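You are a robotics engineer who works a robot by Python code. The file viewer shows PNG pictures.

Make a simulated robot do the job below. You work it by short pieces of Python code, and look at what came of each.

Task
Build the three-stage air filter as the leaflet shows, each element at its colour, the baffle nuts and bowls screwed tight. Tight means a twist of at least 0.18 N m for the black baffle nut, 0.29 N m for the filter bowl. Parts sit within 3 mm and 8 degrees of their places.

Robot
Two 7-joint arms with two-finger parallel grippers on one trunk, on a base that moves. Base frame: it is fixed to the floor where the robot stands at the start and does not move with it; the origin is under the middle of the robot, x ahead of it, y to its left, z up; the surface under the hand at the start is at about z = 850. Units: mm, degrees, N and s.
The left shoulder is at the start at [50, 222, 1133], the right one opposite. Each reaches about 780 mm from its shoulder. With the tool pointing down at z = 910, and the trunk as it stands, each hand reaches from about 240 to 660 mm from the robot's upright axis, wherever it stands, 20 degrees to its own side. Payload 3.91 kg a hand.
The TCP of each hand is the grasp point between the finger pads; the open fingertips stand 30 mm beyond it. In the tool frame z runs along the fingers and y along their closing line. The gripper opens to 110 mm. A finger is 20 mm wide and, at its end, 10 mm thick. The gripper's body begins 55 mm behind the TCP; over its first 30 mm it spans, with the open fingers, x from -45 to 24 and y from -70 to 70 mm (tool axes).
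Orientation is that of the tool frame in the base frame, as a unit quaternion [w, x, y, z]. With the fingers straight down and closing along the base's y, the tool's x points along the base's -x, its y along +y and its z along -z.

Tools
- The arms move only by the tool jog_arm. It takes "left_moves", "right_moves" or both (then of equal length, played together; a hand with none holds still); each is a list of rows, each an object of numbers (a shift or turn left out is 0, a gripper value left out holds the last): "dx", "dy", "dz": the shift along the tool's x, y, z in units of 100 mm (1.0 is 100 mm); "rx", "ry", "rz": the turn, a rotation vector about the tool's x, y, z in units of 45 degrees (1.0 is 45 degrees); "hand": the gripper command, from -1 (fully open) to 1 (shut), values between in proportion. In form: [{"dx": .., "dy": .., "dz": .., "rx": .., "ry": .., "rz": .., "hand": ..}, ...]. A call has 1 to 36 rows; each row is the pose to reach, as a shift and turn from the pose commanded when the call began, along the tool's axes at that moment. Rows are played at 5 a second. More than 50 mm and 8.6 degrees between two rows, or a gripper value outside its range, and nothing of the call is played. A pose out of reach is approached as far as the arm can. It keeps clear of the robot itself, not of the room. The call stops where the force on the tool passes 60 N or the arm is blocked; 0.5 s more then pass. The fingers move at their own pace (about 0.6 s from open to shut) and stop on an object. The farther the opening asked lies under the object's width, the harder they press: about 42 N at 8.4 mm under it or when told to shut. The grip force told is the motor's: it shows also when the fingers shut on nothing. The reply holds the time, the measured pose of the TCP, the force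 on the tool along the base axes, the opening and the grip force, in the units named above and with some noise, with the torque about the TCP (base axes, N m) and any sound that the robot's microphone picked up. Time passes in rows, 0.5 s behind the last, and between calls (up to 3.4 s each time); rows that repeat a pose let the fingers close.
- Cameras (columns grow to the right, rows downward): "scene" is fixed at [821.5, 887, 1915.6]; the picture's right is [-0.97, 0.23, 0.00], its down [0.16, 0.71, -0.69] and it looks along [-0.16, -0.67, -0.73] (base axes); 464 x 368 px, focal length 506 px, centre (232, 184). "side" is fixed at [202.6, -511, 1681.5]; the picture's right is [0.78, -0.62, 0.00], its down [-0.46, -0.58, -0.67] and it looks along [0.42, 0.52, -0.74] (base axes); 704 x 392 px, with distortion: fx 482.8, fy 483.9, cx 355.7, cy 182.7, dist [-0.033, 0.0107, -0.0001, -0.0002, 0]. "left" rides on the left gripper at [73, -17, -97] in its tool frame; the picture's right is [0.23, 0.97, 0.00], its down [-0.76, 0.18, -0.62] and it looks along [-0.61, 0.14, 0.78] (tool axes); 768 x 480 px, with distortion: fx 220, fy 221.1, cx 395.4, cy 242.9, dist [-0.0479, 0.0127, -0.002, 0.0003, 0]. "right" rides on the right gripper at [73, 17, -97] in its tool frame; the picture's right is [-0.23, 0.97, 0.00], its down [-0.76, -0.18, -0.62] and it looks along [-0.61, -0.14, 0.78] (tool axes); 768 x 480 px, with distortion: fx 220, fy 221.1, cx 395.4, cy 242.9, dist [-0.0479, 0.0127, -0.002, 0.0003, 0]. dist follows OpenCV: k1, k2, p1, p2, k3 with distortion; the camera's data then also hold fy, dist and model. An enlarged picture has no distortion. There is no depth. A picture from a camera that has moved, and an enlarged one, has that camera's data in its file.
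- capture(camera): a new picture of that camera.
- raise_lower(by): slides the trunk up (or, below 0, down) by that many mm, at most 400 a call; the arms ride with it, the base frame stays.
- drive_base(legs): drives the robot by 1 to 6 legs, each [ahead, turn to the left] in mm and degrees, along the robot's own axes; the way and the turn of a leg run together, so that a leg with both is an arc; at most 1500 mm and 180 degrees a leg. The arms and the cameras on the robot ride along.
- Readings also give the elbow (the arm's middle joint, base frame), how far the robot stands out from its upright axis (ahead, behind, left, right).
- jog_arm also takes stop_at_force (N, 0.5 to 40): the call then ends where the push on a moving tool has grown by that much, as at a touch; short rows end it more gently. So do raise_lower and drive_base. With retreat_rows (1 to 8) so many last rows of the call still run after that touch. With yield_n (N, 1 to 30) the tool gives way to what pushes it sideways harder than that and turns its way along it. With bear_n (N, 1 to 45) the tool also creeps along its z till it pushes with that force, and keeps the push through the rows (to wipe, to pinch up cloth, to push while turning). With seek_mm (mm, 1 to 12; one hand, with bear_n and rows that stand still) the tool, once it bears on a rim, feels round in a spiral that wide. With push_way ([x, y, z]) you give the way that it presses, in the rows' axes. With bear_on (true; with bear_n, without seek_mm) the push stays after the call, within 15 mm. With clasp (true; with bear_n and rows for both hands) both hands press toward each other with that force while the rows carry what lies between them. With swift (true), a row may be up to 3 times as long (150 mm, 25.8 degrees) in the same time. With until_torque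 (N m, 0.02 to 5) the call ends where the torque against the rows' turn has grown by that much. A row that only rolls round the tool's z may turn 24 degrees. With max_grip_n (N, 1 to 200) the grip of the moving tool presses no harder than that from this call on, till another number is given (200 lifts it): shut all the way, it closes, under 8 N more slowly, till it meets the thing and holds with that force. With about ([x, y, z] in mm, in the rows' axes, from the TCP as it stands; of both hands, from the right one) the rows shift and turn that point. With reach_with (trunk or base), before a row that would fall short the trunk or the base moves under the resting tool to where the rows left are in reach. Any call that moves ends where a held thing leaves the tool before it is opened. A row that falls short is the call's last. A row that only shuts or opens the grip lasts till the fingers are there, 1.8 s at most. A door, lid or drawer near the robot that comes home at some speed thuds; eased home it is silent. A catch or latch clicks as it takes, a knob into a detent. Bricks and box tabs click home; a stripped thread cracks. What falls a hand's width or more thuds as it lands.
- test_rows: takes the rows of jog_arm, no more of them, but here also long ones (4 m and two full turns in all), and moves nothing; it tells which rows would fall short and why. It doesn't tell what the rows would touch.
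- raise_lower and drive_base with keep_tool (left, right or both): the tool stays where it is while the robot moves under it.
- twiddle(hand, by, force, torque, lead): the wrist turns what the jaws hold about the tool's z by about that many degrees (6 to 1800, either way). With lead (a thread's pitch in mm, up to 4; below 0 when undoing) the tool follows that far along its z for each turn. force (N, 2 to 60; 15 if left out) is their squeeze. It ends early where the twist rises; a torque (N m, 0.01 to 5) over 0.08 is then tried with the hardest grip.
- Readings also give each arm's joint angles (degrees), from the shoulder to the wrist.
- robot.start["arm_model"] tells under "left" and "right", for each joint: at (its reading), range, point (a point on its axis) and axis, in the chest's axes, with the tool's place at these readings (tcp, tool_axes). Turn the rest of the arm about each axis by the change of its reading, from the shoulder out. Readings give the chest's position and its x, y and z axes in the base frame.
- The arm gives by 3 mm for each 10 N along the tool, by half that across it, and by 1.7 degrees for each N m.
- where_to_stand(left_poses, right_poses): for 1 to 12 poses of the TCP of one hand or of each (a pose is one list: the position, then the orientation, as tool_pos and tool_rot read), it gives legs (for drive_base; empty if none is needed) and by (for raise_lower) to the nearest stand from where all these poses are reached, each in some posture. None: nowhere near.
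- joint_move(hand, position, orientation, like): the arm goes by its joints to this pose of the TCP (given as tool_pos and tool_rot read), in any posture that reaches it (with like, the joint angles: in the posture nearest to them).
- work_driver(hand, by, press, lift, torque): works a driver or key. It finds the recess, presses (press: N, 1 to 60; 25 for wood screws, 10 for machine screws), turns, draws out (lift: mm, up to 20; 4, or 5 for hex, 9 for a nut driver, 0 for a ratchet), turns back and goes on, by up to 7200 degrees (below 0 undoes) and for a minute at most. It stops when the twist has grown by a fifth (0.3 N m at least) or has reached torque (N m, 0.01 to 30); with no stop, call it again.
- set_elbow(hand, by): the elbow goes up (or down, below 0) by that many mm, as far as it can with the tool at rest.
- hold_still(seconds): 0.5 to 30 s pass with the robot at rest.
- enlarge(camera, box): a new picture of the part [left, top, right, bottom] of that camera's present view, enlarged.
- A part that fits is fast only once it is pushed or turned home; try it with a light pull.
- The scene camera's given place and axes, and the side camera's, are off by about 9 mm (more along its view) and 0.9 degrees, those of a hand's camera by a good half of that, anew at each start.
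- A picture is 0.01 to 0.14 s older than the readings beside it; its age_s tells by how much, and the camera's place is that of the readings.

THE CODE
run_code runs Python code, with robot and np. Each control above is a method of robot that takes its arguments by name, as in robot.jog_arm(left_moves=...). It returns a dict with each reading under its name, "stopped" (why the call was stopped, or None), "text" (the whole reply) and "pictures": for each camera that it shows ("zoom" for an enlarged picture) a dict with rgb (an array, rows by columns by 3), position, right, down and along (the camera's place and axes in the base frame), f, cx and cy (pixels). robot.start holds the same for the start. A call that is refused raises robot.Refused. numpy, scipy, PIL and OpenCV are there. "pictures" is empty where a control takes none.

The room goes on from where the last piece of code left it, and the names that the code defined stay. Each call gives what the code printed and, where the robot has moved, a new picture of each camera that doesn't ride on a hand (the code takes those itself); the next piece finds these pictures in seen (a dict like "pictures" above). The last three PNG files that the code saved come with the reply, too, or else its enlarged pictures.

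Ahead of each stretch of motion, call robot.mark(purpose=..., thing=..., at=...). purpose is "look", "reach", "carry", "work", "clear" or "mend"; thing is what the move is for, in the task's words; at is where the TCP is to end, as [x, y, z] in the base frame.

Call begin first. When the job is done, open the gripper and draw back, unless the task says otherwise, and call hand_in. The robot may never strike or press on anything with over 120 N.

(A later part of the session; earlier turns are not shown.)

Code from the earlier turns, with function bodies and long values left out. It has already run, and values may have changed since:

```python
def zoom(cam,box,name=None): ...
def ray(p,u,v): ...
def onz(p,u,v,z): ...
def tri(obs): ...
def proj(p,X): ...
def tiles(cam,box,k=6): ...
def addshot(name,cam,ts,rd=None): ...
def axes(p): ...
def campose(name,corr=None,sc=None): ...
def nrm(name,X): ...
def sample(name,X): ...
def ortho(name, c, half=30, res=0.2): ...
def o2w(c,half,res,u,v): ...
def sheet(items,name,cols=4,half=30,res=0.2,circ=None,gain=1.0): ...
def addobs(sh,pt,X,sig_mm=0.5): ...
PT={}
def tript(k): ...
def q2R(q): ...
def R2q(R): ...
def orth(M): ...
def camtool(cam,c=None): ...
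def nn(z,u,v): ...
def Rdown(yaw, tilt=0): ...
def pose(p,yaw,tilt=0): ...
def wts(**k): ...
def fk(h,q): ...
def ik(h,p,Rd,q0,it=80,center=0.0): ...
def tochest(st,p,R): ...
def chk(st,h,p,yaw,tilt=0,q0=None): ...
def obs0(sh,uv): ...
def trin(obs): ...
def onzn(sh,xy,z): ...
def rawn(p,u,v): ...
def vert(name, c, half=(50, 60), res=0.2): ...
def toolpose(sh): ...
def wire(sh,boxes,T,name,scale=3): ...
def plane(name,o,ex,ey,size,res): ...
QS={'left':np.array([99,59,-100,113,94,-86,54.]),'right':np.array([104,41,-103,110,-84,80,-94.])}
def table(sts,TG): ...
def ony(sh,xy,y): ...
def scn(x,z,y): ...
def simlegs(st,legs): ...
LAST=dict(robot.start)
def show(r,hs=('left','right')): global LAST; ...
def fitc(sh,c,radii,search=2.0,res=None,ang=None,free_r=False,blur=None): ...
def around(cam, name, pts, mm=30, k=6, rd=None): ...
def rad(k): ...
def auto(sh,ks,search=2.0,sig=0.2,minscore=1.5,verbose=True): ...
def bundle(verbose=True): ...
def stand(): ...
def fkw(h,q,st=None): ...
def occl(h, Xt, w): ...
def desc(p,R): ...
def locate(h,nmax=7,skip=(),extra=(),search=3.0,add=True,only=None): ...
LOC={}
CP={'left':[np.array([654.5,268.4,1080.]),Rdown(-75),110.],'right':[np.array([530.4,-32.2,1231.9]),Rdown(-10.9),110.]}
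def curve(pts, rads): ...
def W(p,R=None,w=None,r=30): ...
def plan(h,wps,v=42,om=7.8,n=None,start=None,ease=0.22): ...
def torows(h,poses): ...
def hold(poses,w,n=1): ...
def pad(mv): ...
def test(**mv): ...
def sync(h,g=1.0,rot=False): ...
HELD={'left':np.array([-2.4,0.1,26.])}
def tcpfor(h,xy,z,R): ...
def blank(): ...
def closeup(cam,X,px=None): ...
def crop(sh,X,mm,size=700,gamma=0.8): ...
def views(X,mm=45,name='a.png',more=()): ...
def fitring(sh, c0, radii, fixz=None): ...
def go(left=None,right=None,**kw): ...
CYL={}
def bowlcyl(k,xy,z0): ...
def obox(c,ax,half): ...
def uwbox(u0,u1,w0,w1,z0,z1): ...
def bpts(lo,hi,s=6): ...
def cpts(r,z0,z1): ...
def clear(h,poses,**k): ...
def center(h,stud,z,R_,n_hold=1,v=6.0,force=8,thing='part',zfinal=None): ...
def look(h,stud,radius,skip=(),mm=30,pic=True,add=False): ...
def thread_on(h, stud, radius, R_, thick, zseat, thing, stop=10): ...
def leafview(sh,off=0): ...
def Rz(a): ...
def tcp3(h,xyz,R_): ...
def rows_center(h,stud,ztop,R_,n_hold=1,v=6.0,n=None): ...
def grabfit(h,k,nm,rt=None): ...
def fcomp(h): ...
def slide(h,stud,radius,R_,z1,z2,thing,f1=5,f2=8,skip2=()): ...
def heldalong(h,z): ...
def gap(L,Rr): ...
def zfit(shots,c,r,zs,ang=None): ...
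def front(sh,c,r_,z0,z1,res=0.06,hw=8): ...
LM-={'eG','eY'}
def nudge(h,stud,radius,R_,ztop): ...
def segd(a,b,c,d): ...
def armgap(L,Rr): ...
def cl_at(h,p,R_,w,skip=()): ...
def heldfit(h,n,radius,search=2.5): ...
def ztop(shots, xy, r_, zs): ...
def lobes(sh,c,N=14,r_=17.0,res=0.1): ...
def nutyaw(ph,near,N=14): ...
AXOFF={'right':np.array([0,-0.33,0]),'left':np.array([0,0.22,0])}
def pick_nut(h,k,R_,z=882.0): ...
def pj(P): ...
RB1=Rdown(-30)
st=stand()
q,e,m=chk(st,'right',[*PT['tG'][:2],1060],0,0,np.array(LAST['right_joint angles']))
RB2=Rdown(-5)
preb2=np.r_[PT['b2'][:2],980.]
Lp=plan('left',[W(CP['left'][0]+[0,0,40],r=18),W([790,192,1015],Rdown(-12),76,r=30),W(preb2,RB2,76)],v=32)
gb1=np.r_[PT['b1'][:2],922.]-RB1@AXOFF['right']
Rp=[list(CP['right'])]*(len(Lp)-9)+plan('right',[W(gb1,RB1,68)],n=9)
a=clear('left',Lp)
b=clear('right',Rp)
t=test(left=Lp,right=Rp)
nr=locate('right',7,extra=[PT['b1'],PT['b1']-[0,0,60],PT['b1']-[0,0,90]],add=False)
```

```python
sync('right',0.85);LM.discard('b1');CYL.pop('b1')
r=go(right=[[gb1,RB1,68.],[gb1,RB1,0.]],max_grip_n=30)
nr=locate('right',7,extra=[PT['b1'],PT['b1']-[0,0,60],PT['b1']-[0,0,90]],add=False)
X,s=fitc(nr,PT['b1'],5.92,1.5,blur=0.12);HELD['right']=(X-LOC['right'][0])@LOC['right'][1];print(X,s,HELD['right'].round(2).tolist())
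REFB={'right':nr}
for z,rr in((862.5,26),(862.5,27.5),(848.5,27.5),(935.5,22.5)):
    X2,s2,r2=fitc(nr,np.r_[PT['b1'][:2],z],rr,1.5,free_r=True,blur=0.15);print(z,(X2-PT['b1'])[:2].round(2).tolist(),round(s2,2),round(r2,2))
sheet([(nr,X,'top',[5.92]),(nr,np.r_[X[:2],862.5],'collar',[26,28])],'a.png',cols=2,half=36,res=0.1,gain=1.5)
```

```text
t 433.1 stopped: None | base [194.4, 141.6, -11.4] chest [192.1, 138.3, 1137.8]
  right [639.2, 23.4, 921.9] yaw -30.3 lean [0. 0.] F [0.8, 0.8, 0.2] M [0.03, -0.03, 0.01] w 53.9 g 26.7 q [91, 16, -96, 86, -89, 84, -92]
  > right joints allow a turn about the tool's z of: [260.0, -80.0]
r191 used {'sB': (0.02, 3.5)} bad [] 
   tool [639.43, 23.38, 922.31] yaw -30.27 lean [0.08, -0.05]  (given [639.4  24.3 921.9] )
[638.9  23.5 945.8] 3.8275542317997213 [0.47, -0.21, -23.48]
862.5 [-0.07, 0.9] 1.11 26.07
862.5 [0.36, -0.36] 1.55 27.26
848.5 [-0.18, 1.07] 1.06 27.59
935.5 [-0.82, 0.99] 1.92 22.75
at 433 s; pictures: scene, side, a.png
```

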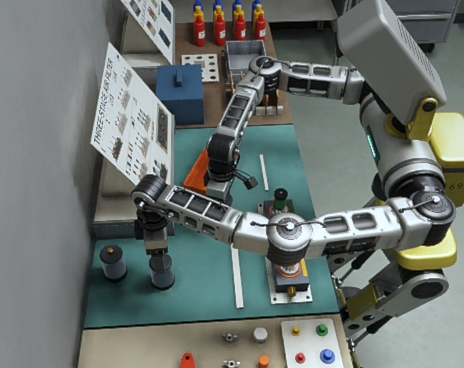

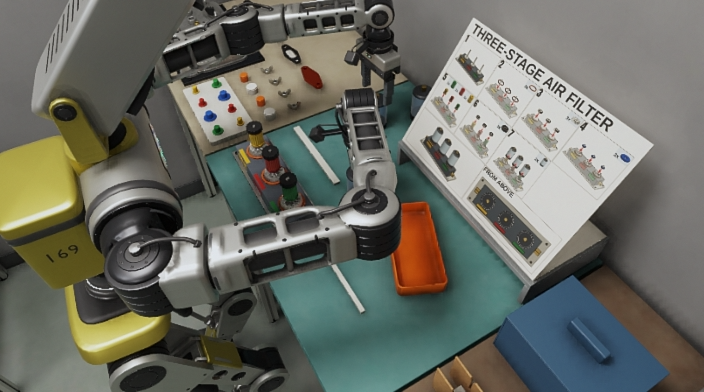

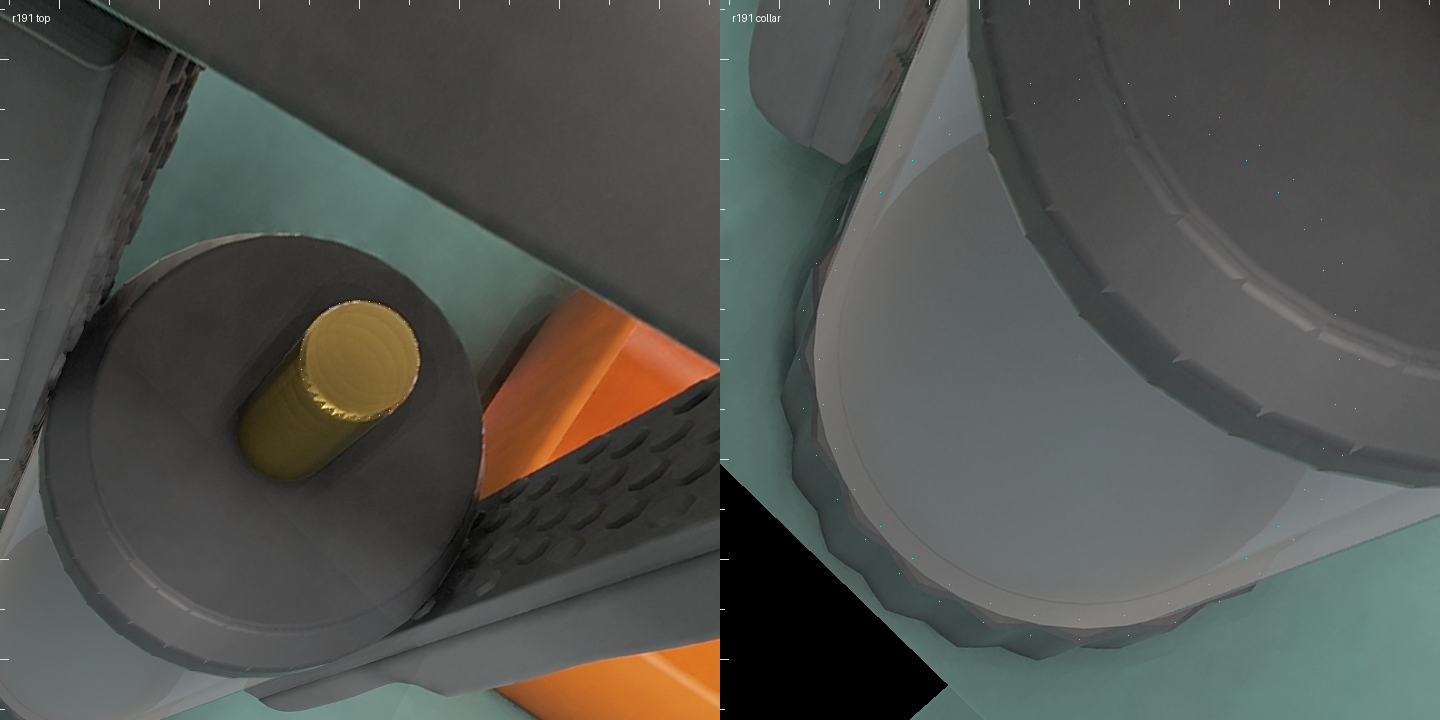

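```python
sync('right',1.0)
BH=97.3
RG=Rdown(10)
pG=tcp3('right',[*PT['tG'][:2],982+BH],RG)
c=CP['right'][0]
Rp=plan('right',[W(c+[-2,1,75],RB1,r=45),W([570,46,1078],Rdown(-5),r=45),W(pG+[8,-3,12],RG,r=12),W(pG,RG)],v=27)
print(len(Rp));a=clear('right',Rp,held=(28,-10,73.8));armgap([list(CP['left'])],Rp);t=test(right=Rp)
assert a>6 and 'every row' in t['text']
robot.mark(purpose='carry',thing='filter bowl',at=pG.tolist())
r=go(right=Rp)
def lookb(h,stud,pic=True):
    top=CP[h][0]+CP[h][1]@HELD[h]
    n=locate(h,7,extra=[top,top-[0,0,60],top-[0,0,90]],skip=[stud],add=False)
    tp,tR,_=LOC[h];X,s=fitc(n,tp+tR@HELD[h],5.92,1.2,blur=0.12);o=(X-tp)@tR
    B=tp+tR@(o+AXB[h]*BH)
    print('top',X.round(2).tolist(),'score %.1f'%s,'in tool',o.round(2).tolist(),'| top off',(X-PT[stud])[:2].round(2).tolist(),'bottom off',(B-PT[stud])[:2].round(2).tolist(),'z %.2f'%B[2],'| cmd-loc',(CP[h][0]-tp).round(2).tolist())
    if pic: views(B+[0,0,5],50,'b.png',more=[n])
    return n,X,B
from numpy.linalg import norm
_p,_R=toolpose(REFB['right']);AXB={'right':np.array([0,0,-1.])@_R};print(AXB['right'].round(4).tolist())
n,X,B=lookb('right','tG')
```

```text
13
clear right [('stG', 13.9), ('tray', 40.6), ('stR', 45.1), ('manifold', 73.8)]
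arm axes apart [209, 209, 209, 211, 215, 221, 229, 240, 254, 264, 269, 270, 269] {'left': [91.0, 14.0, -82.0, 39.0, 84.0, -96.0, 32.0], 'right': [104.0, 17.0, -82.0, 113.0, -73.0, 96.0, -104.0]}
test: every row is in reach
t 436.1 stopped: None | base [194.4, 141.6, -11.4] chest [190.9, 139.7, 1140.2]
  right [495.5, 72.3, 1055.4] yaw 10.0 lean [0.2 0.1] F [-0.5, 0.3, -0.2] M [-0.01, 0.01, -0.01] w 53.9 g 27.3 q [103, 17, -81, 113, -73, 96, -103]
  > right joints allow a turn about the tool's z of: [320.0, -70.0]
[0.0016, 0.0001, 1.0]
r192 used {'tR': (0.11, 4.2), 'tY': (0.07, 3.4), 'sA': (0.07, 3.4), 'sB': (0.06, 3.4), 'sC': (0.02, 1.8)} bad [] 
   tool [495.08, 72.51, 1055.64] yaw 10.00 lean [0.15, 0.12]  (given [ 496.6   74.3 1056.1] )
top [494.58, 72.14, 1079.12] score 3.6 in tool [0.48, -0.24, -23.48] | top off [-1.11, 0.94] bottom off [-1.01, 1.14] z 981.82 | cmd-loc [1.04, -1.02, 0.18]
at 436 s; pictures: scene, side, b.png
```

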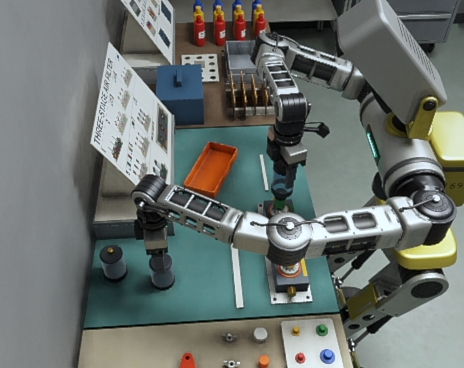

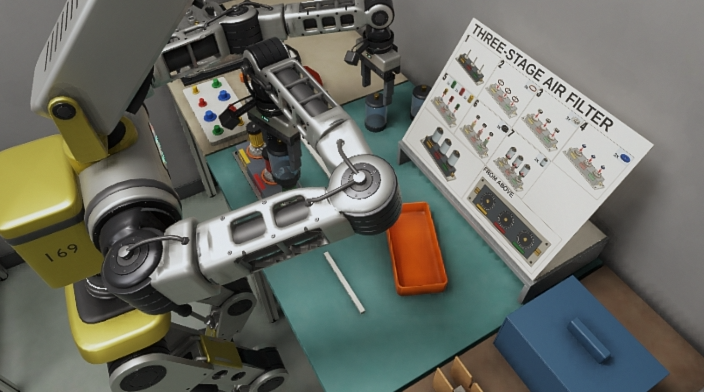

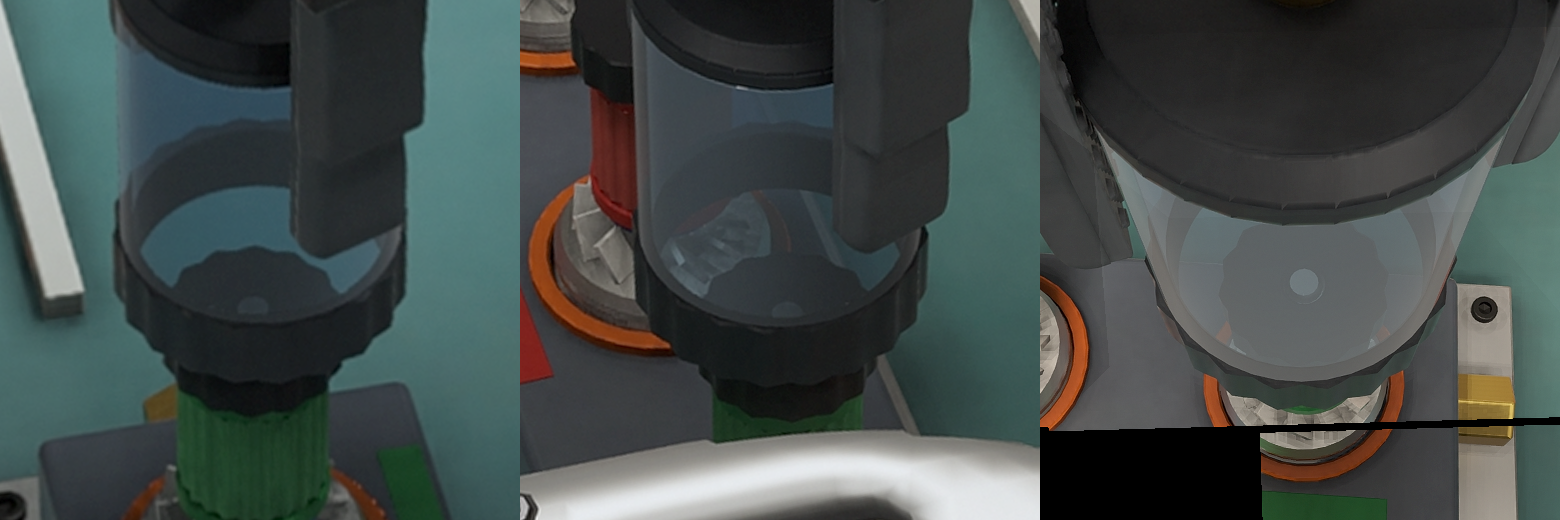

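```python
def tcpb(h,stud,zb,R_): return np.r_[PT[stud][:2],zb]-R_@(HELD[h]+AXB[h]*BH)
sync('right',0.9);LM.discard('tG')
p=tcpb('right','tG',912,RG);c=CP['right'][0]
robot.mark(purpose='carry',thing='filter bowl',at=tcpb('right','tG',903,RG).tolist())
r=go(right=plan('right',[W([p[0],p[1],c[2]-8],RG,r=3),W(p,RG)],v=7),stop_at_force=6)
n,X,B=lookb('right','tG')
```

```text
t 439.6 stopped: None | base [194.4, 141.6, -11.4] chest [190.8, 140.8, 1140.6]
  right [497.9, 72.1, 985.7] yaw 9.9 lean [0.2 0.2] F [-0.7, 0.4, -0.3] M [-0.02, -0.03, 0.0] w 53.9 g 27.1 q [97, 18, -89, 116, -83, 90, -103]
  > right joints allow a turn about the tool's z of: [320.0, -70.0]
r195 used {'tR': (0.11, 3.5), 'tY': (0.05, 3.0), 'sA': (0.09, 3.3), 'sB': (0.03, 3.1), 'sC': (0.07, 1.8)} bad [] 
   tool [497.58, 71.17, 985.91] yaw 9.93 lean [0.11, 0.16]  (given [497.8  72.9 986.6] )
top [497.05, 70.78, 1009.39] score 3.7 in tool [0.53, -0.23, -23.48] | top off [1.35, -0.41] bottom off [1.39, -0.15] z 912.09 | cmd-loc [-1.3, 0.33, -0.09]
at 440 s; pictures: scene, side, b.png
```

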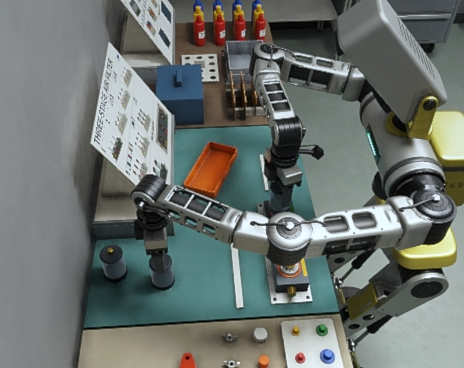

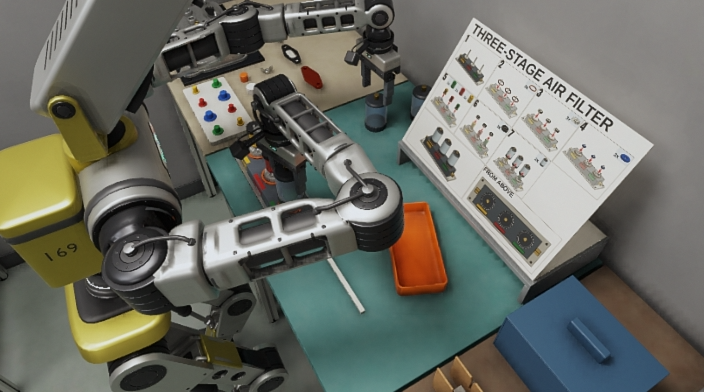

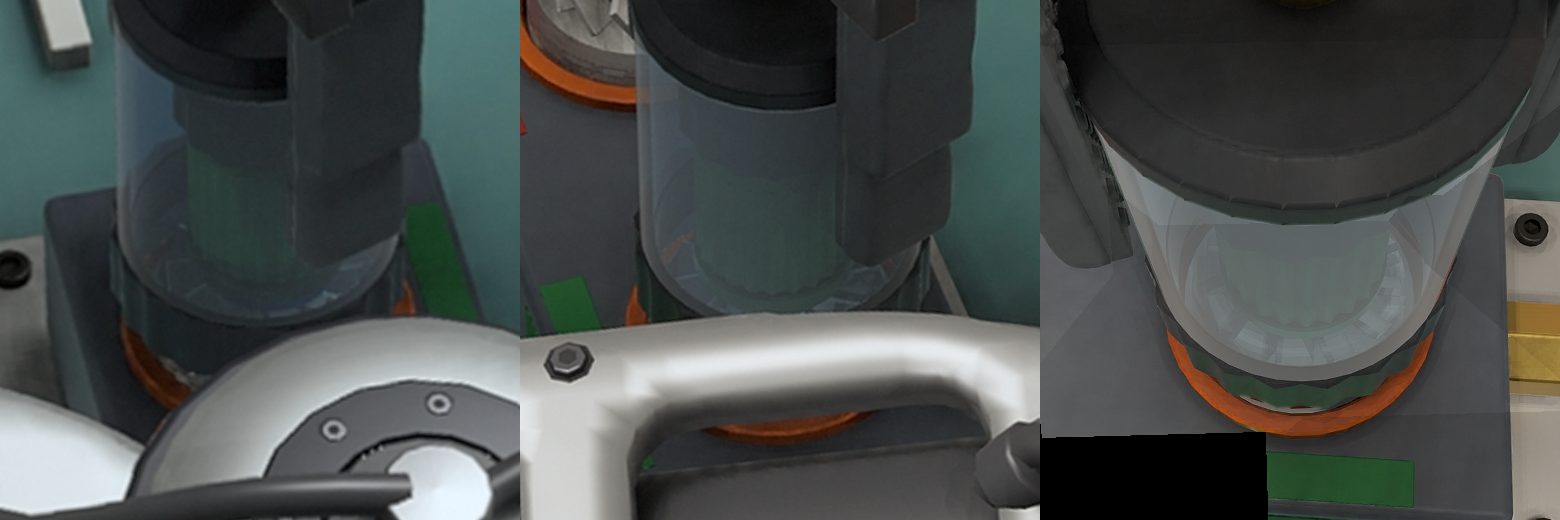

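```python
sync('right',0.8)
p=tcpb('right','tG',897,RG);c=CP['right'][0];top=np.array([p[0],p[1],c[2]])
r=go(right=[[top,RG,0.]]*2+plan('right',[W(p,RG)],v=1.8,ease=0.2,start=[top,RG,0.]),stop_at_force=4)
n,X,B=lookb('right','tG')
```

```text
!! right ended 7.4 mm from its aim
t 442.2 stopped: stopped in row 10 (right hand): the force on the tool changed by as much as was asked; the commanded pose now lies on the row's line, as far along as the tool got | base [194.4, 141.6, -11.4] chest [190.7, 140.7, 1140.5]
  right [497.0, 72.0, 978.2] yaw 10.0 lean [0.2 0.2] F [-0.1, -0.5, -0.2] M [0.04, 0.01, -0.01] w 53.9 g 26.5 q [96, 18, -90, 117, -84, 89, -102]
  > right joints allow a turn about the tool's z of: [320.0, -70.0]
  > stopped in row 10 (right hand): the force on the tool changed by as much as was asked; the commanded pose now lies on the row's line, as far along as the tool got
r198 used {'tY': (0.08, 1.9), 'sA': (0.08, 3.2), 'sB': (0.11, 3.0), 'sC': (0.09, 1.7)} bad ['tR', 'sD'] 
   tool [496.55, 71.37, 979.32] yaw 9.87 lean [-0.07, 0.44]  (given [496.4  73.5 980.1] )
top [496.1, 70.93, 1002.8] score 3.8 in tool [0.52, -0.18, -23.48] | top off [0.41, -0.27] bottom off [0.13, 0.46] z 905.50 | cmd-loc [-0.28, 0.13, -1.12]
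at 442 s; pictures: scene, side, b.png
```

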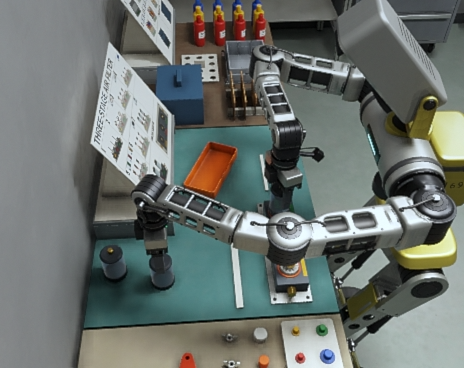

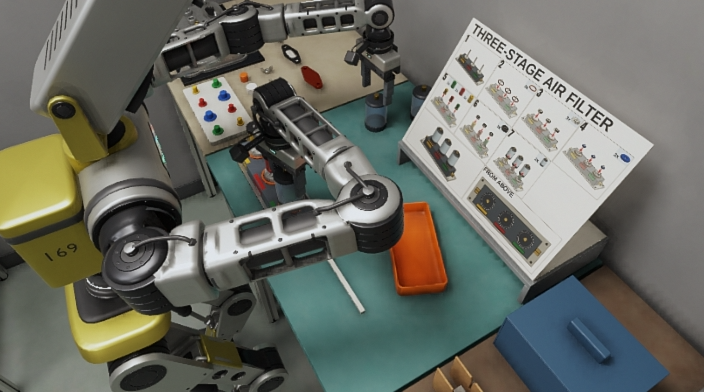

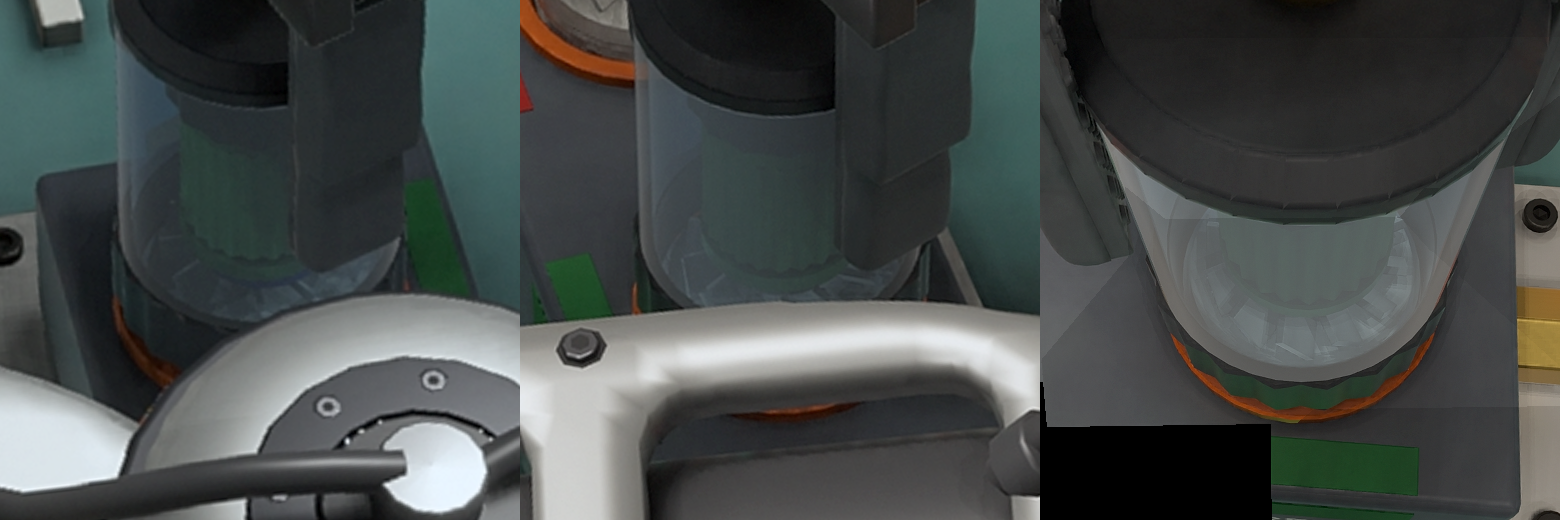

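```python
robot.mark(purpose='work',thing='filter bowl',at=[496.2,71.4,973.0])
r=robot.twiddle(hand='right',by=400,force=20,torque=0.42,lead=2.0)
show(r,['right'])
n=locate('right',7,extra=[np.r_[PT['tG'][:2],1000],np.r_[PT['tG'][:2],905]],add=False)
ztop([n],PT['tG'][:2],5.92,[1000.5])
views(np.r_[PT['tG'][:2],905],50,'b.png',more=[n])
```

```text
t 460.5 stopped: None | base [194.4, 141.6, -11.4] chest [190.8, 139.9, 1139.0]
  right [494.7, 71.6, 976.4] yaw 149.3 lean [ 0.  -0.3] F [-1.0, -0.7, 0.0] M [-0.03, -0.01, 0.03] w 68.8 g 0.1 q [95, 18, -89, 117, -85, 90, 119]
  > fingers rolled: 400.0
  > strokes: 3
r201 used {'sB': (0.04, 4.1), 'sA': (0.04, 3.6), 'sD': (0.03, 2.9)} bad [] 
   tool [495.33, 70.63, 975.76] yaw 149.32 lean [0.06, -0.18]  (given [494.7  73.  974.8] )
r201 z 999.56 side 0.04 score 3.6
at 461 s; pictures: scene, side, b.png
```

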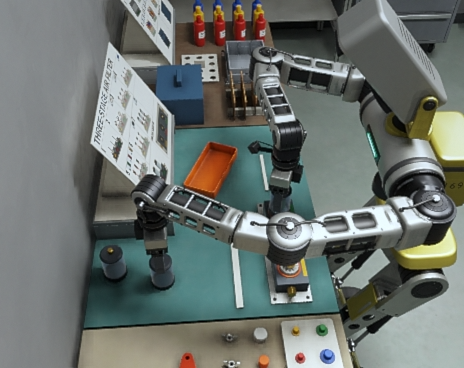

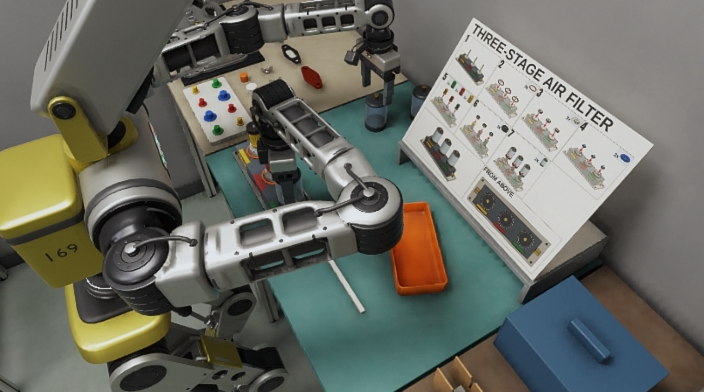

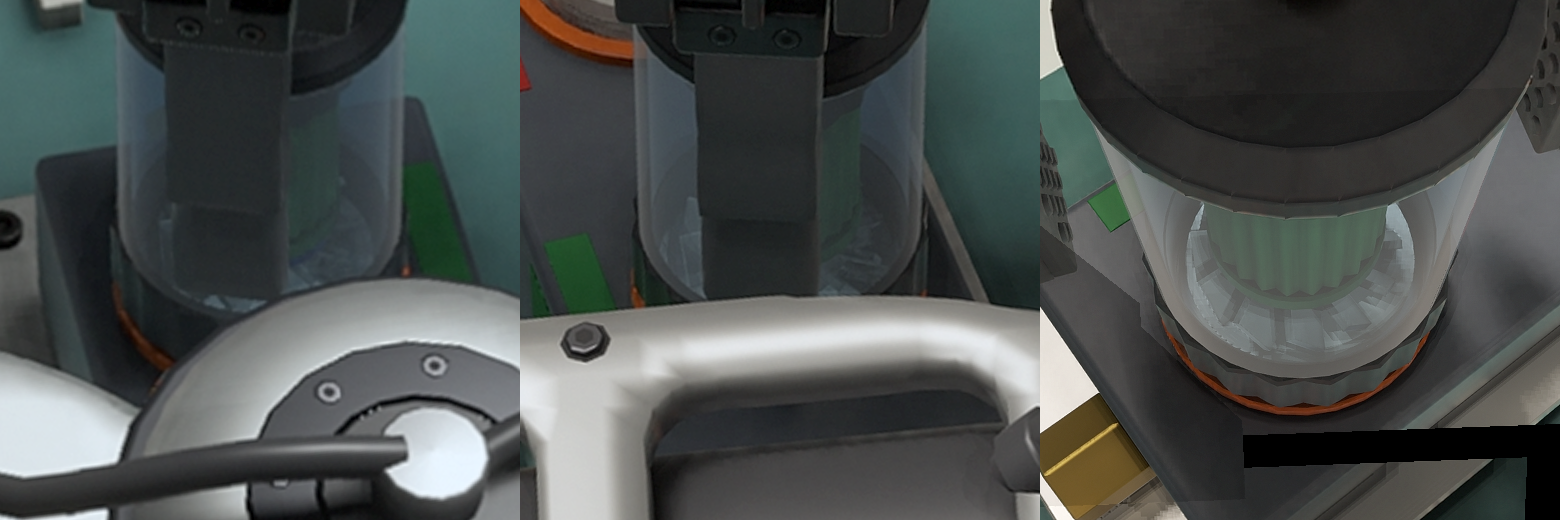

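```python
r=robot.twiddle(hand='right',by=900,force=20,torque=0.42,lead=2.8)
show(r,['right'])
n=locate('right',7,extra=[np.r_[PT['tG'][:2],997],np.r_[PT['tG'][:2],905]],add=False)
ztop([n],PT['tG'][:2],5.92,[996.7])
views(np.r_[PT['tG'][:2],905],50,'b.png',more=[n])
```

```text
t 491.8 stopped: the twist at the wrist rose to the torque asked for | base [194.4, 141.6, -11.4] chest [190.8, 139.9, 1139.0]
  right [495.1, 72.9, 973.2] yaw -125.2 lean [-0.3 -0.4] F [-0.4, 0.0, 0.4] M [0.01, -0.01, 0.01] w 68.7 g 0.0 q [89, 17, -84, 117, -88, 96, 33]
  > fingers rolled: 315.0
  > strokes: 4
  > stopped: the twist at the wrist rose to the torque asked for
r204 used {'tR': (0.01, 5.5)} bad [] 
   tool [496.1, 72.38, 972.82] yaw -125.28 lean [-0.34, -0.41]  (given [495.9  72.8 973.1] )
r204 z 997.21 side 0.58 score 3.2
at 492 s; pictures: scene, side, b.png
```

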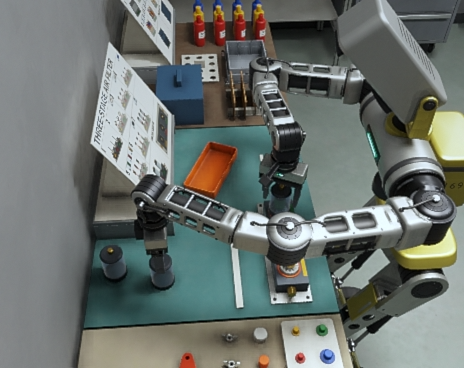

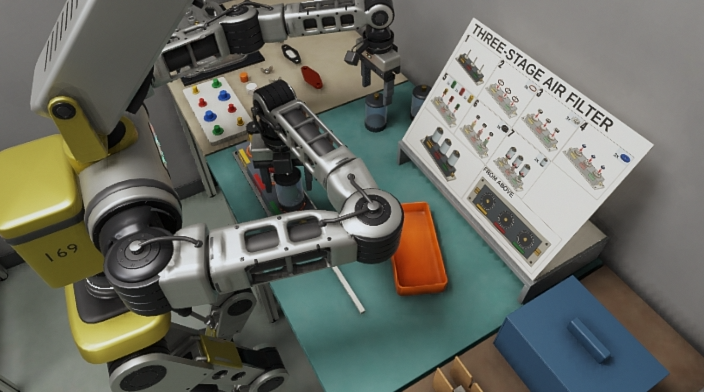

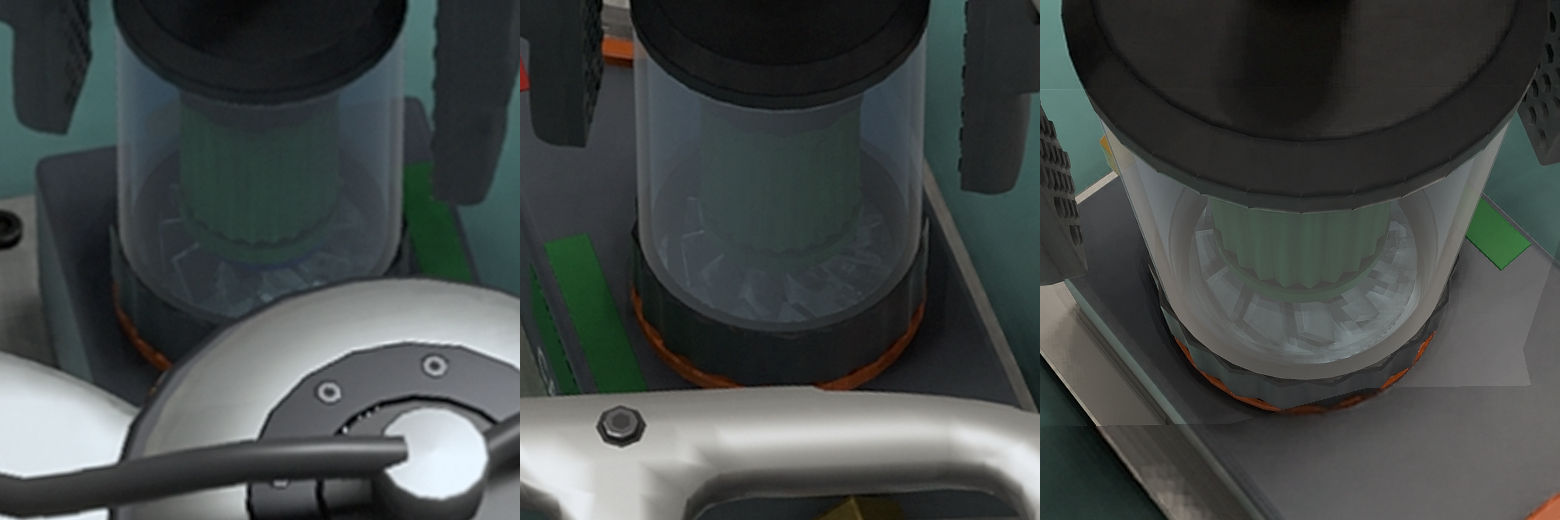

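```python
bowlcyl('BG',PT['tG'][:2].copy(),899.5)
CP['right'][2]=68.7;sync('right',1.0,rot=True)
nl=locate('left',7,extra=[PT['b2']],add=False);sync('left',1.0)
gb2=np.r_[PT['b2'][:2],922.]-RB2@AXOFF['left']
for p,y in(([470,-130,1065],-60),([440,-170,1065],-60),([450,-150,1065],-90)):
    q,e,m=chk(stand(),'right',p,y,0,np.array(LAST['right_joint angles']));x,R_,P=fkw('right',q,stand());print(p,y,q.round(),round(e,1),round(m),P[3].round())
Rp=plan('right',[W(CP['right'][0]+[0,0,80],r=25),W([462,-140,1070],Rdown(-80))],v=32)
Lp=[list(CP['left'])]*(len(Rp)-9)+plan('left',[W(gb2,RB2,68)],n=9)
print(len(Rp));clear('right',Rp);clear('left',Lp);armgap(Lp,Rp);test(left=Lp,right=Rp)
print([k for k in LAST if 'stands' in k],LAST.get('stands out'))
print(r['text'])
```

```text
l207 used {'b2': (0.02, 2.9)} bad [] 
   tool [822.98, 182.42, 980.82] yaw -5.33 lean [0.18, -0.07]  (given [823.5 182.7 981.2] )
[470, -130, 1065] -60 [117.  59. -95. 126. -68.  96. -63.] 0.0 18 [ 297. -358. 1215.]
[440, -170, 1065] -60 [115.  70. -91. 130. -68. 101. -69.] 0.0 14 [ 249. -377. 1190.]
[450, -150, 1065] -90 [117.  65. -93. 129. -68.  99. -36.] 0.0 15 [ 270. -370. 1203.]
12
clear right [('BG', 7.5), ('stG', 16.3), ('manifold', 46.5), ('stR', 50.5)]
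clear left [('b2', 7.3), ('b3', 63.6), ('beige', 80.0), ('leaflet', 88.4)]
arm axes apart [220, 215, 210, 220, 246, 276, 306, 338, 370, 400, 419, 426] {'left': [85.0, 13.0, -83.0, 38.0, 82.0, -90.0, 31.0], 'right': [89.0, 58.0, -62.0, 127.0, -73.0, 112.0, -39.0]}
test: every row is in reach
['stands out'] [658.0, 293.0, 338.0, 346.0]
t: 491.8
left_tool_pos: [823.8, 183.6, 979.6]
left_tool_rot: [0.002, 0.046, 0.999, 0.0]
left_force: [-0.5, -0.6, 0.0]
left_mean force: [0.06, 0.22, 0.01]
left_moment: [0.01, -0.04, -0.02]
left_grip_width: 76.5
left_grip_force: 0.0
left_joint angles: [90.4, 13.7, -81.7, 39.6, 83.6, -95.5, 31.6]
left_elbow: [577.5, 340.9, 1145.6]
right_tool_pos: [495.1, 72.9, 973.2]
right_tool_rot: [0.002, 0.888, 0.46, -0.004]
right_force: [-0.4, 0.0, 0.4]
right_mean force: [0.0, -0.18, 0.2]
right_moment: [0.01, -0.01, 0.01]
right_grip_width: 68.7
right_grip_force: 0.0
right_joint angles: [89.0, 17.2, -84.2, 116.7, -88.1, 95.7, 33.4]
right_elbow: [465.6, -215.0, 1135.2]
trunk travel left (down, up): [-381.0, 101.0]
robot x, y, heading: [194.4, 141.6, -11.4]
stands out: [658.0, 293.0, 338.0, 346.0]
chest position: [190.8, 139.9, 1139.0]
chest axes: [[0.9805, -0.1966, 0.0], [0.1966, 0.9805, 0.0], [0.0, 0.0, 1.0]]
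fingers rolled: 315.0
strokes: 4
stopped: the twist at the wrist rose to the torque asked for
at 492 s; pictures: scene, side, 1132_zoom.png, 1133_zoom.png
```

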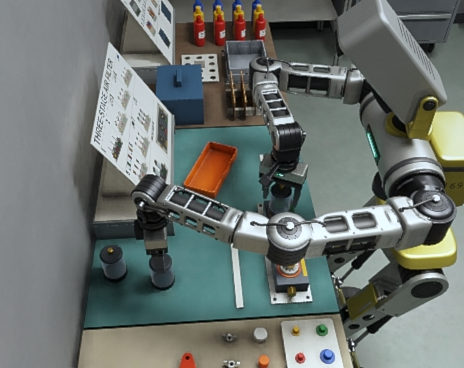

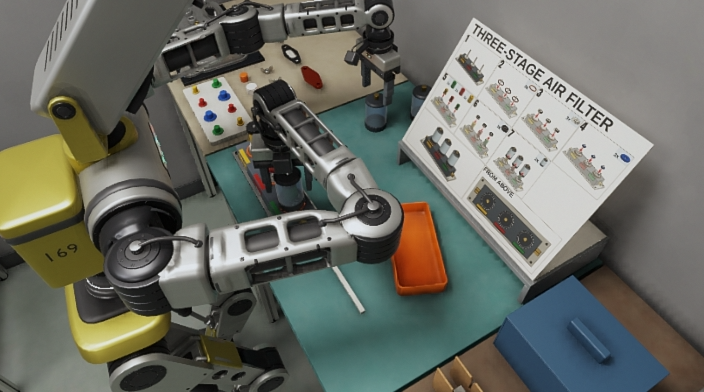

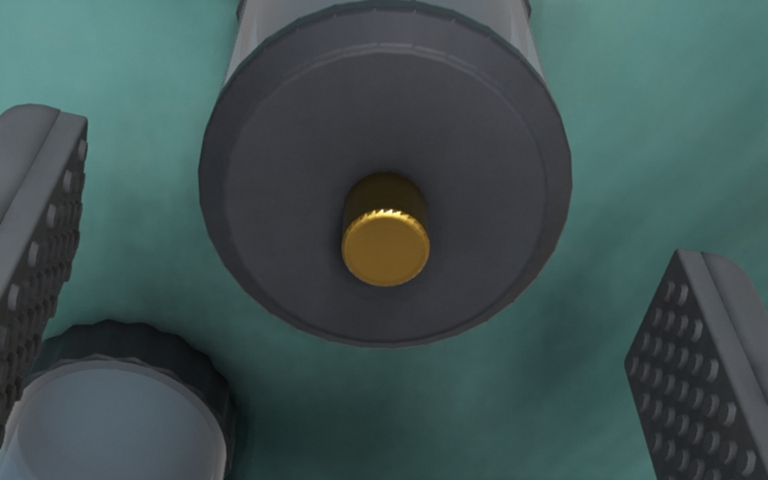

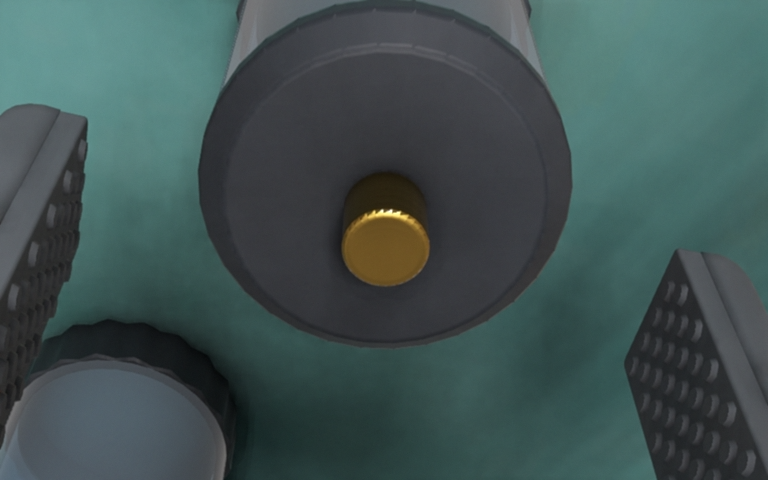

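```python
Rp=plan('right',[W(CP['right'][0]+[0,0,82],r=25),W([462,-140,1070],Rdown(-80))],n=15,ease=0.3)
Lp=[list(CP['left'])]*(len(Rp)-9)+plan('left',[W(gb2+[0,0,42],RB2,76,r=5),W(gb2,RB2,70)],n=9)
assert clear('right',Rp)>6 and clear('left',Lp)>6
robot.mark(purpose='reach',thing='filter bowl',at=gb2.tolist())
r=go(left=Lp,right=Rp)
nl=locate('left',7,extra=[PT['b2'],PT['b2']-[0,0,60]],add=False,search=4)
print('err',gb2-LOC['left'][0])
views(PT['b2']-[0,0,48],70,'b.png',more=[nl])
```

```text
clear right [('BG', 7.5), ('stG', 16.3), ('manifold', 45.7), ('stR', 50.5)]
clear left [('b2', 8.3), ('b3', 63.6), ('beige', 79.0), ('leaflet', 88.4)]
t 495.2 stopped: None | base [194.4, 141.6, -11.4] chest [190.8, 139.9, 1138.9]
  left [827.3, 184.4, 921.0] yaw -5.3 lean [ 0.1 -0. ] F [-0.4, 0.1, 0.5] M [0.01, 0.01, 0.01] w 70.1 g 0.2 q [85, 13, -82, 37, 81, -90, 30]
  right [461.1, -140.3, 1070.4] yaw -80.0 lean [0.1 0.2] F [-0.6, -0.4, 0.2] M [0.02, 0.0, -0.03] w 68.7 g 0.1 q [98, 61, -72, 128, -71, 107, -41]
  > left joints allow a turn about the tool's z of: [200.0, -140.0]
  > right joints allow a turn about the tool's z of: [220.0, -130.0]
l208 used {} bad [] 
   tool [827.0, 184.06, 922.06] yaw -5.34 lean [0.2, 0.02]  (given [827.  184.1 922.1] )
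err [-1.6 -0.2 -0.1]
at 495 s; pictures: scene, side, b.png
```

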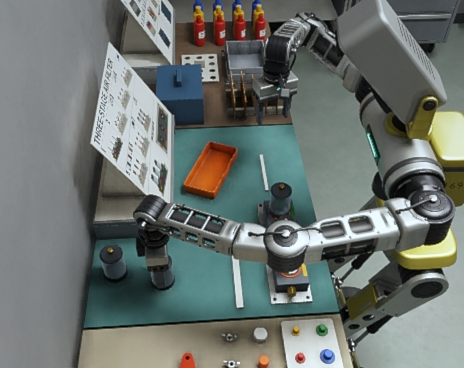

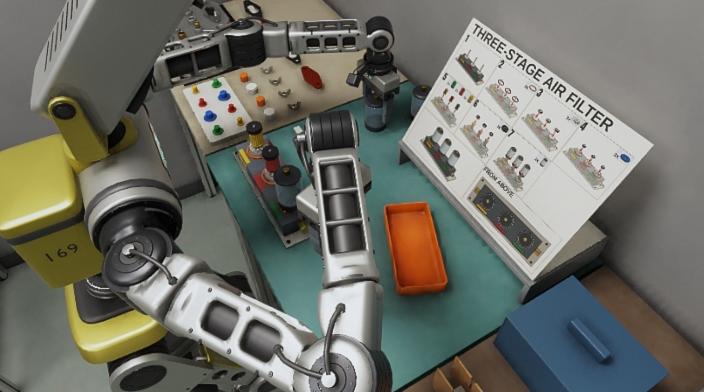

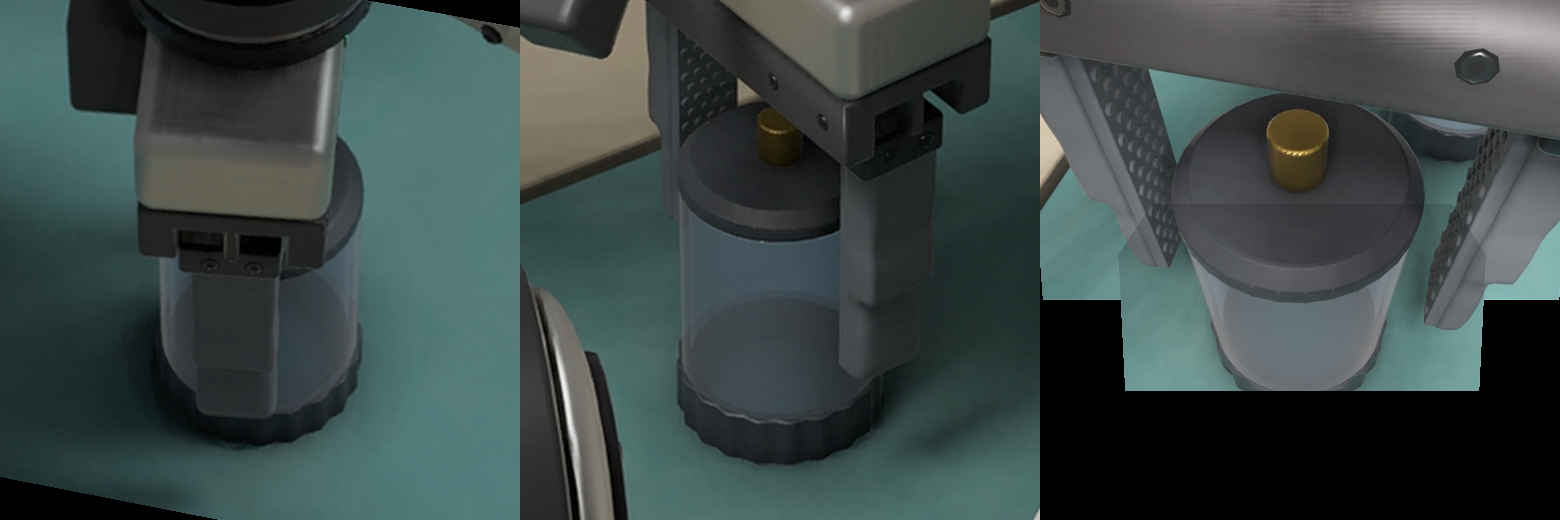

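```python
def grip_bowl(h,k,nm,R_,w0):
    X,s,rr=fitc(nm,PT[k],5.92,3.0,free_r=True,blur=0.12);o,_=campose(nm);X2=o+(X-o)*5.92/rr
    tp,tR,_=LOC[h];print('brass',X.round(2).tolist(),'score %.1f r %.2f'%(s,rr),'by size',X2.round(2).tolist(),'in tool',((X-tp)@tR).round(2).tolist())
    return X
X=grip_bowl('left','b2',nl,RB2,70)
d=(X-LOC['left'][0]-RB2@AXOFF['left']);d[2]=0;print(d)
assert np.linalg.norm(d)<4
g=CP['left'][0]+0.75*d
LM.discard('b2');CYL.pop('b2')
r=go(left=[[g,RB2,70.],[g,RB2,0.]],max_grip_n=30)
nl=locate('left',7,extra=[PT['b2'],PT['b2']-[0,0,60],PT['b2']-[0,0,90]],add=False)
X=grip_bowl('left','b2',nl,RB2,70);HELD['left']=(X-LOC['left'][0])@LOC['left'][1]
REFB['left']=nl;AXB['left']=np.array([0,0,-1.])@LOC['left'][1];print(AXB['left'].round(4).tolist())
sheet([(nl,X,'top',[5.92]),(nl,np.r_[X[:2],862.5],'collar',[26,28])],'a.png',cols=2,half=36,res=0.1,gain=1.5)
```

```text
brass [826.14, 184.62, 945.77] score 3.5 r 6.09 by size [824.06, 184.32, 947.99] in tool [0.83, 0.5, -23.71]
[-0.9  0.3  0. ]
t 496.1 stopped: None | base [194.4, 141.6, -11.4] chest [190.8, 140.0, 1138.9]
  left [827.4, 183.8, 920.9] yaw -5.2 lean [ 0.1 -0. ] F [1.0, -0.2, 0.7] M [-0.02, 0.0, 0.01] w 53.9 g 18.9 q [85, 13, -82, 38, 81, -90, 30]
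  > left joints allow a turn about the tool's z of: [200.0, -140.0]
l211 used {} bad [] 
   tool [826.28, 183.85, 922.08] yaw -5.15 lean [0.15, -0.08]  (given [826.3 183.9 922.1] )
brass [826.14, 184.29, 945.77] score 3.4 r 6.10 by size [823.97, 183.97, 948.06] in tool [0.12, 0.4, -23.7]
[0.0026, 0.0011, 1.0]
at 496 s; pictures: scene, side, a.png
```

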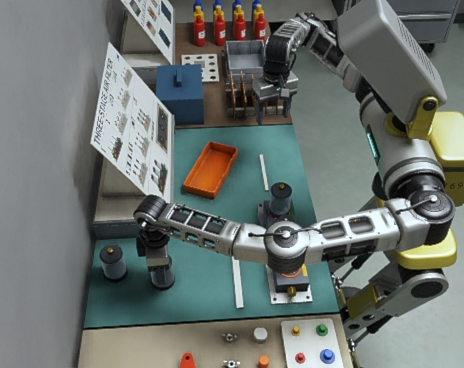

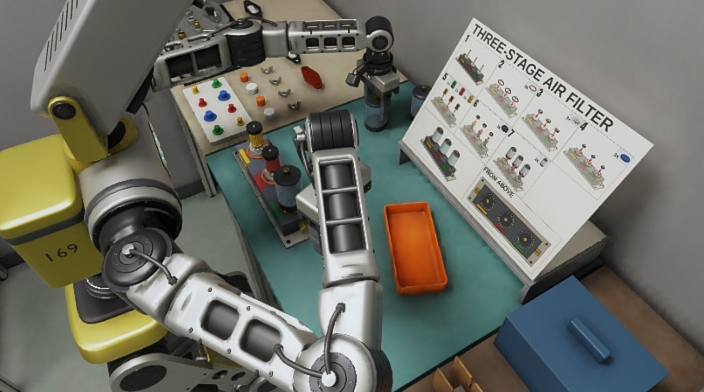

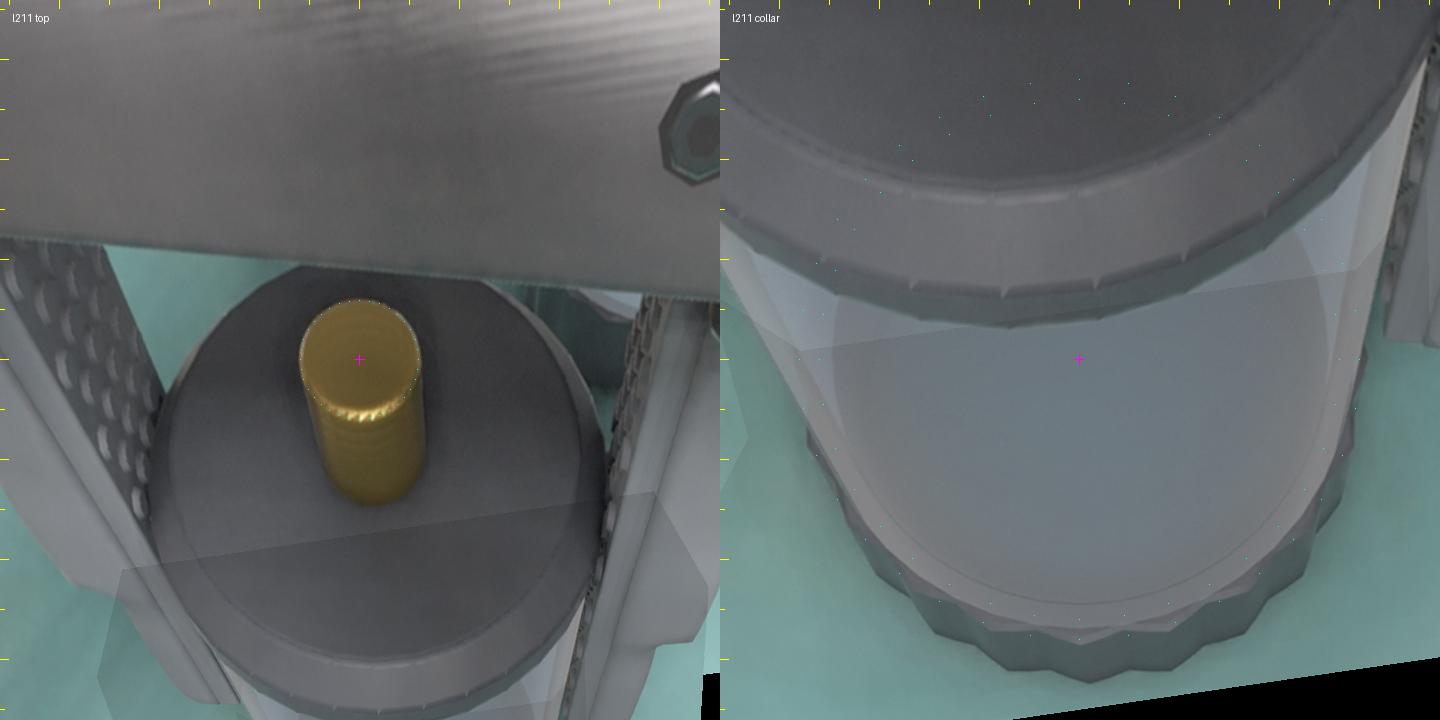

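```python
X_,s_,r_=fitc(REFB['right'],np.r_[638.9,23.5,945.8],5.92,1,free_r=True,blur=0.12);print('right ref radius',r_)
CP['left'][0]=LOC['left'][0].copy()
RR_=Rdown(15)
pR=tcpb('left','tR',982,RR_)
c=CP['left'][0]
Lp=plan('left',[W(c+[-4,0,55],RB2,r=40),W([640,168,1078],Rdown(10),r=80),W(pR+[12,1,14],RR_,r=14),W(pR,RR_)],v=28)
print(len(Lp));a=clear('left',Lp,held=(28,-10,73.8));armgap(Lp,[list(CP['right'])]);t=test(left=Lp)
assert a>6 and 'every row' in t['text']
robot.mark(purpose='carry',thing='filter bowl',at=pR.tolist())
r=go(left=Lp)
n,X,B=lookb('left','tR')
```

```text
right ref radius 6.0245232879752555
18
clear left [('stR', 13.6), ('BG', 35.2), ('stG', 45.0), ('stY', 45.6)]
arm axes apart [425, 426, 427, 413, 391, 370, 349, 328, 309, 291, 274, 259, 247, 237, 230, 226, 226, 225] {'left': [94.0, 31.0, -71.0, 123.0, 105.0, -106.0, 121.0], 'right': [98.0, 60.0, -72.0, 127.0, -71.0, 107.0, -41.0]}
test: every row is in reach
!! left ended 5.3 mm from its aim
t 500.1 stopped: None | base [194.4, 141.6, -11.4] chest [189.9, 140.3, 1140.2]
  left [510.1, 164.4, 1053.5] yaw 14.7 lean [0.2 0.1] F [-1.1, -0.8, -0.2] M [0.02, -0.02, 0.03] w 53.8 g 25.3 q [102, 34, -80, 124, 108, -98, 119]
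  > left joints allow a turn about the tool's z of: [290.0, -100.0]
l212 used {'sC': (0.02, 1.7)} bad [] 
   tool [508.96, 162.83, 1054.76] yaw 14.73 lean [0.08, -0.01]  (given [ 509.8  163.  1055.1] )
top [508.76, 163.45, 1078.46] score 3.1 in tool [0.01, 0.64, -23.7] | top off [-1.36, 3.45] bottom off [-1.51, 3.46] z 981.16 | cmd-loc [1.65, -3.22, 0.84]
at 500 s; pictures: scene, side, b.png
```

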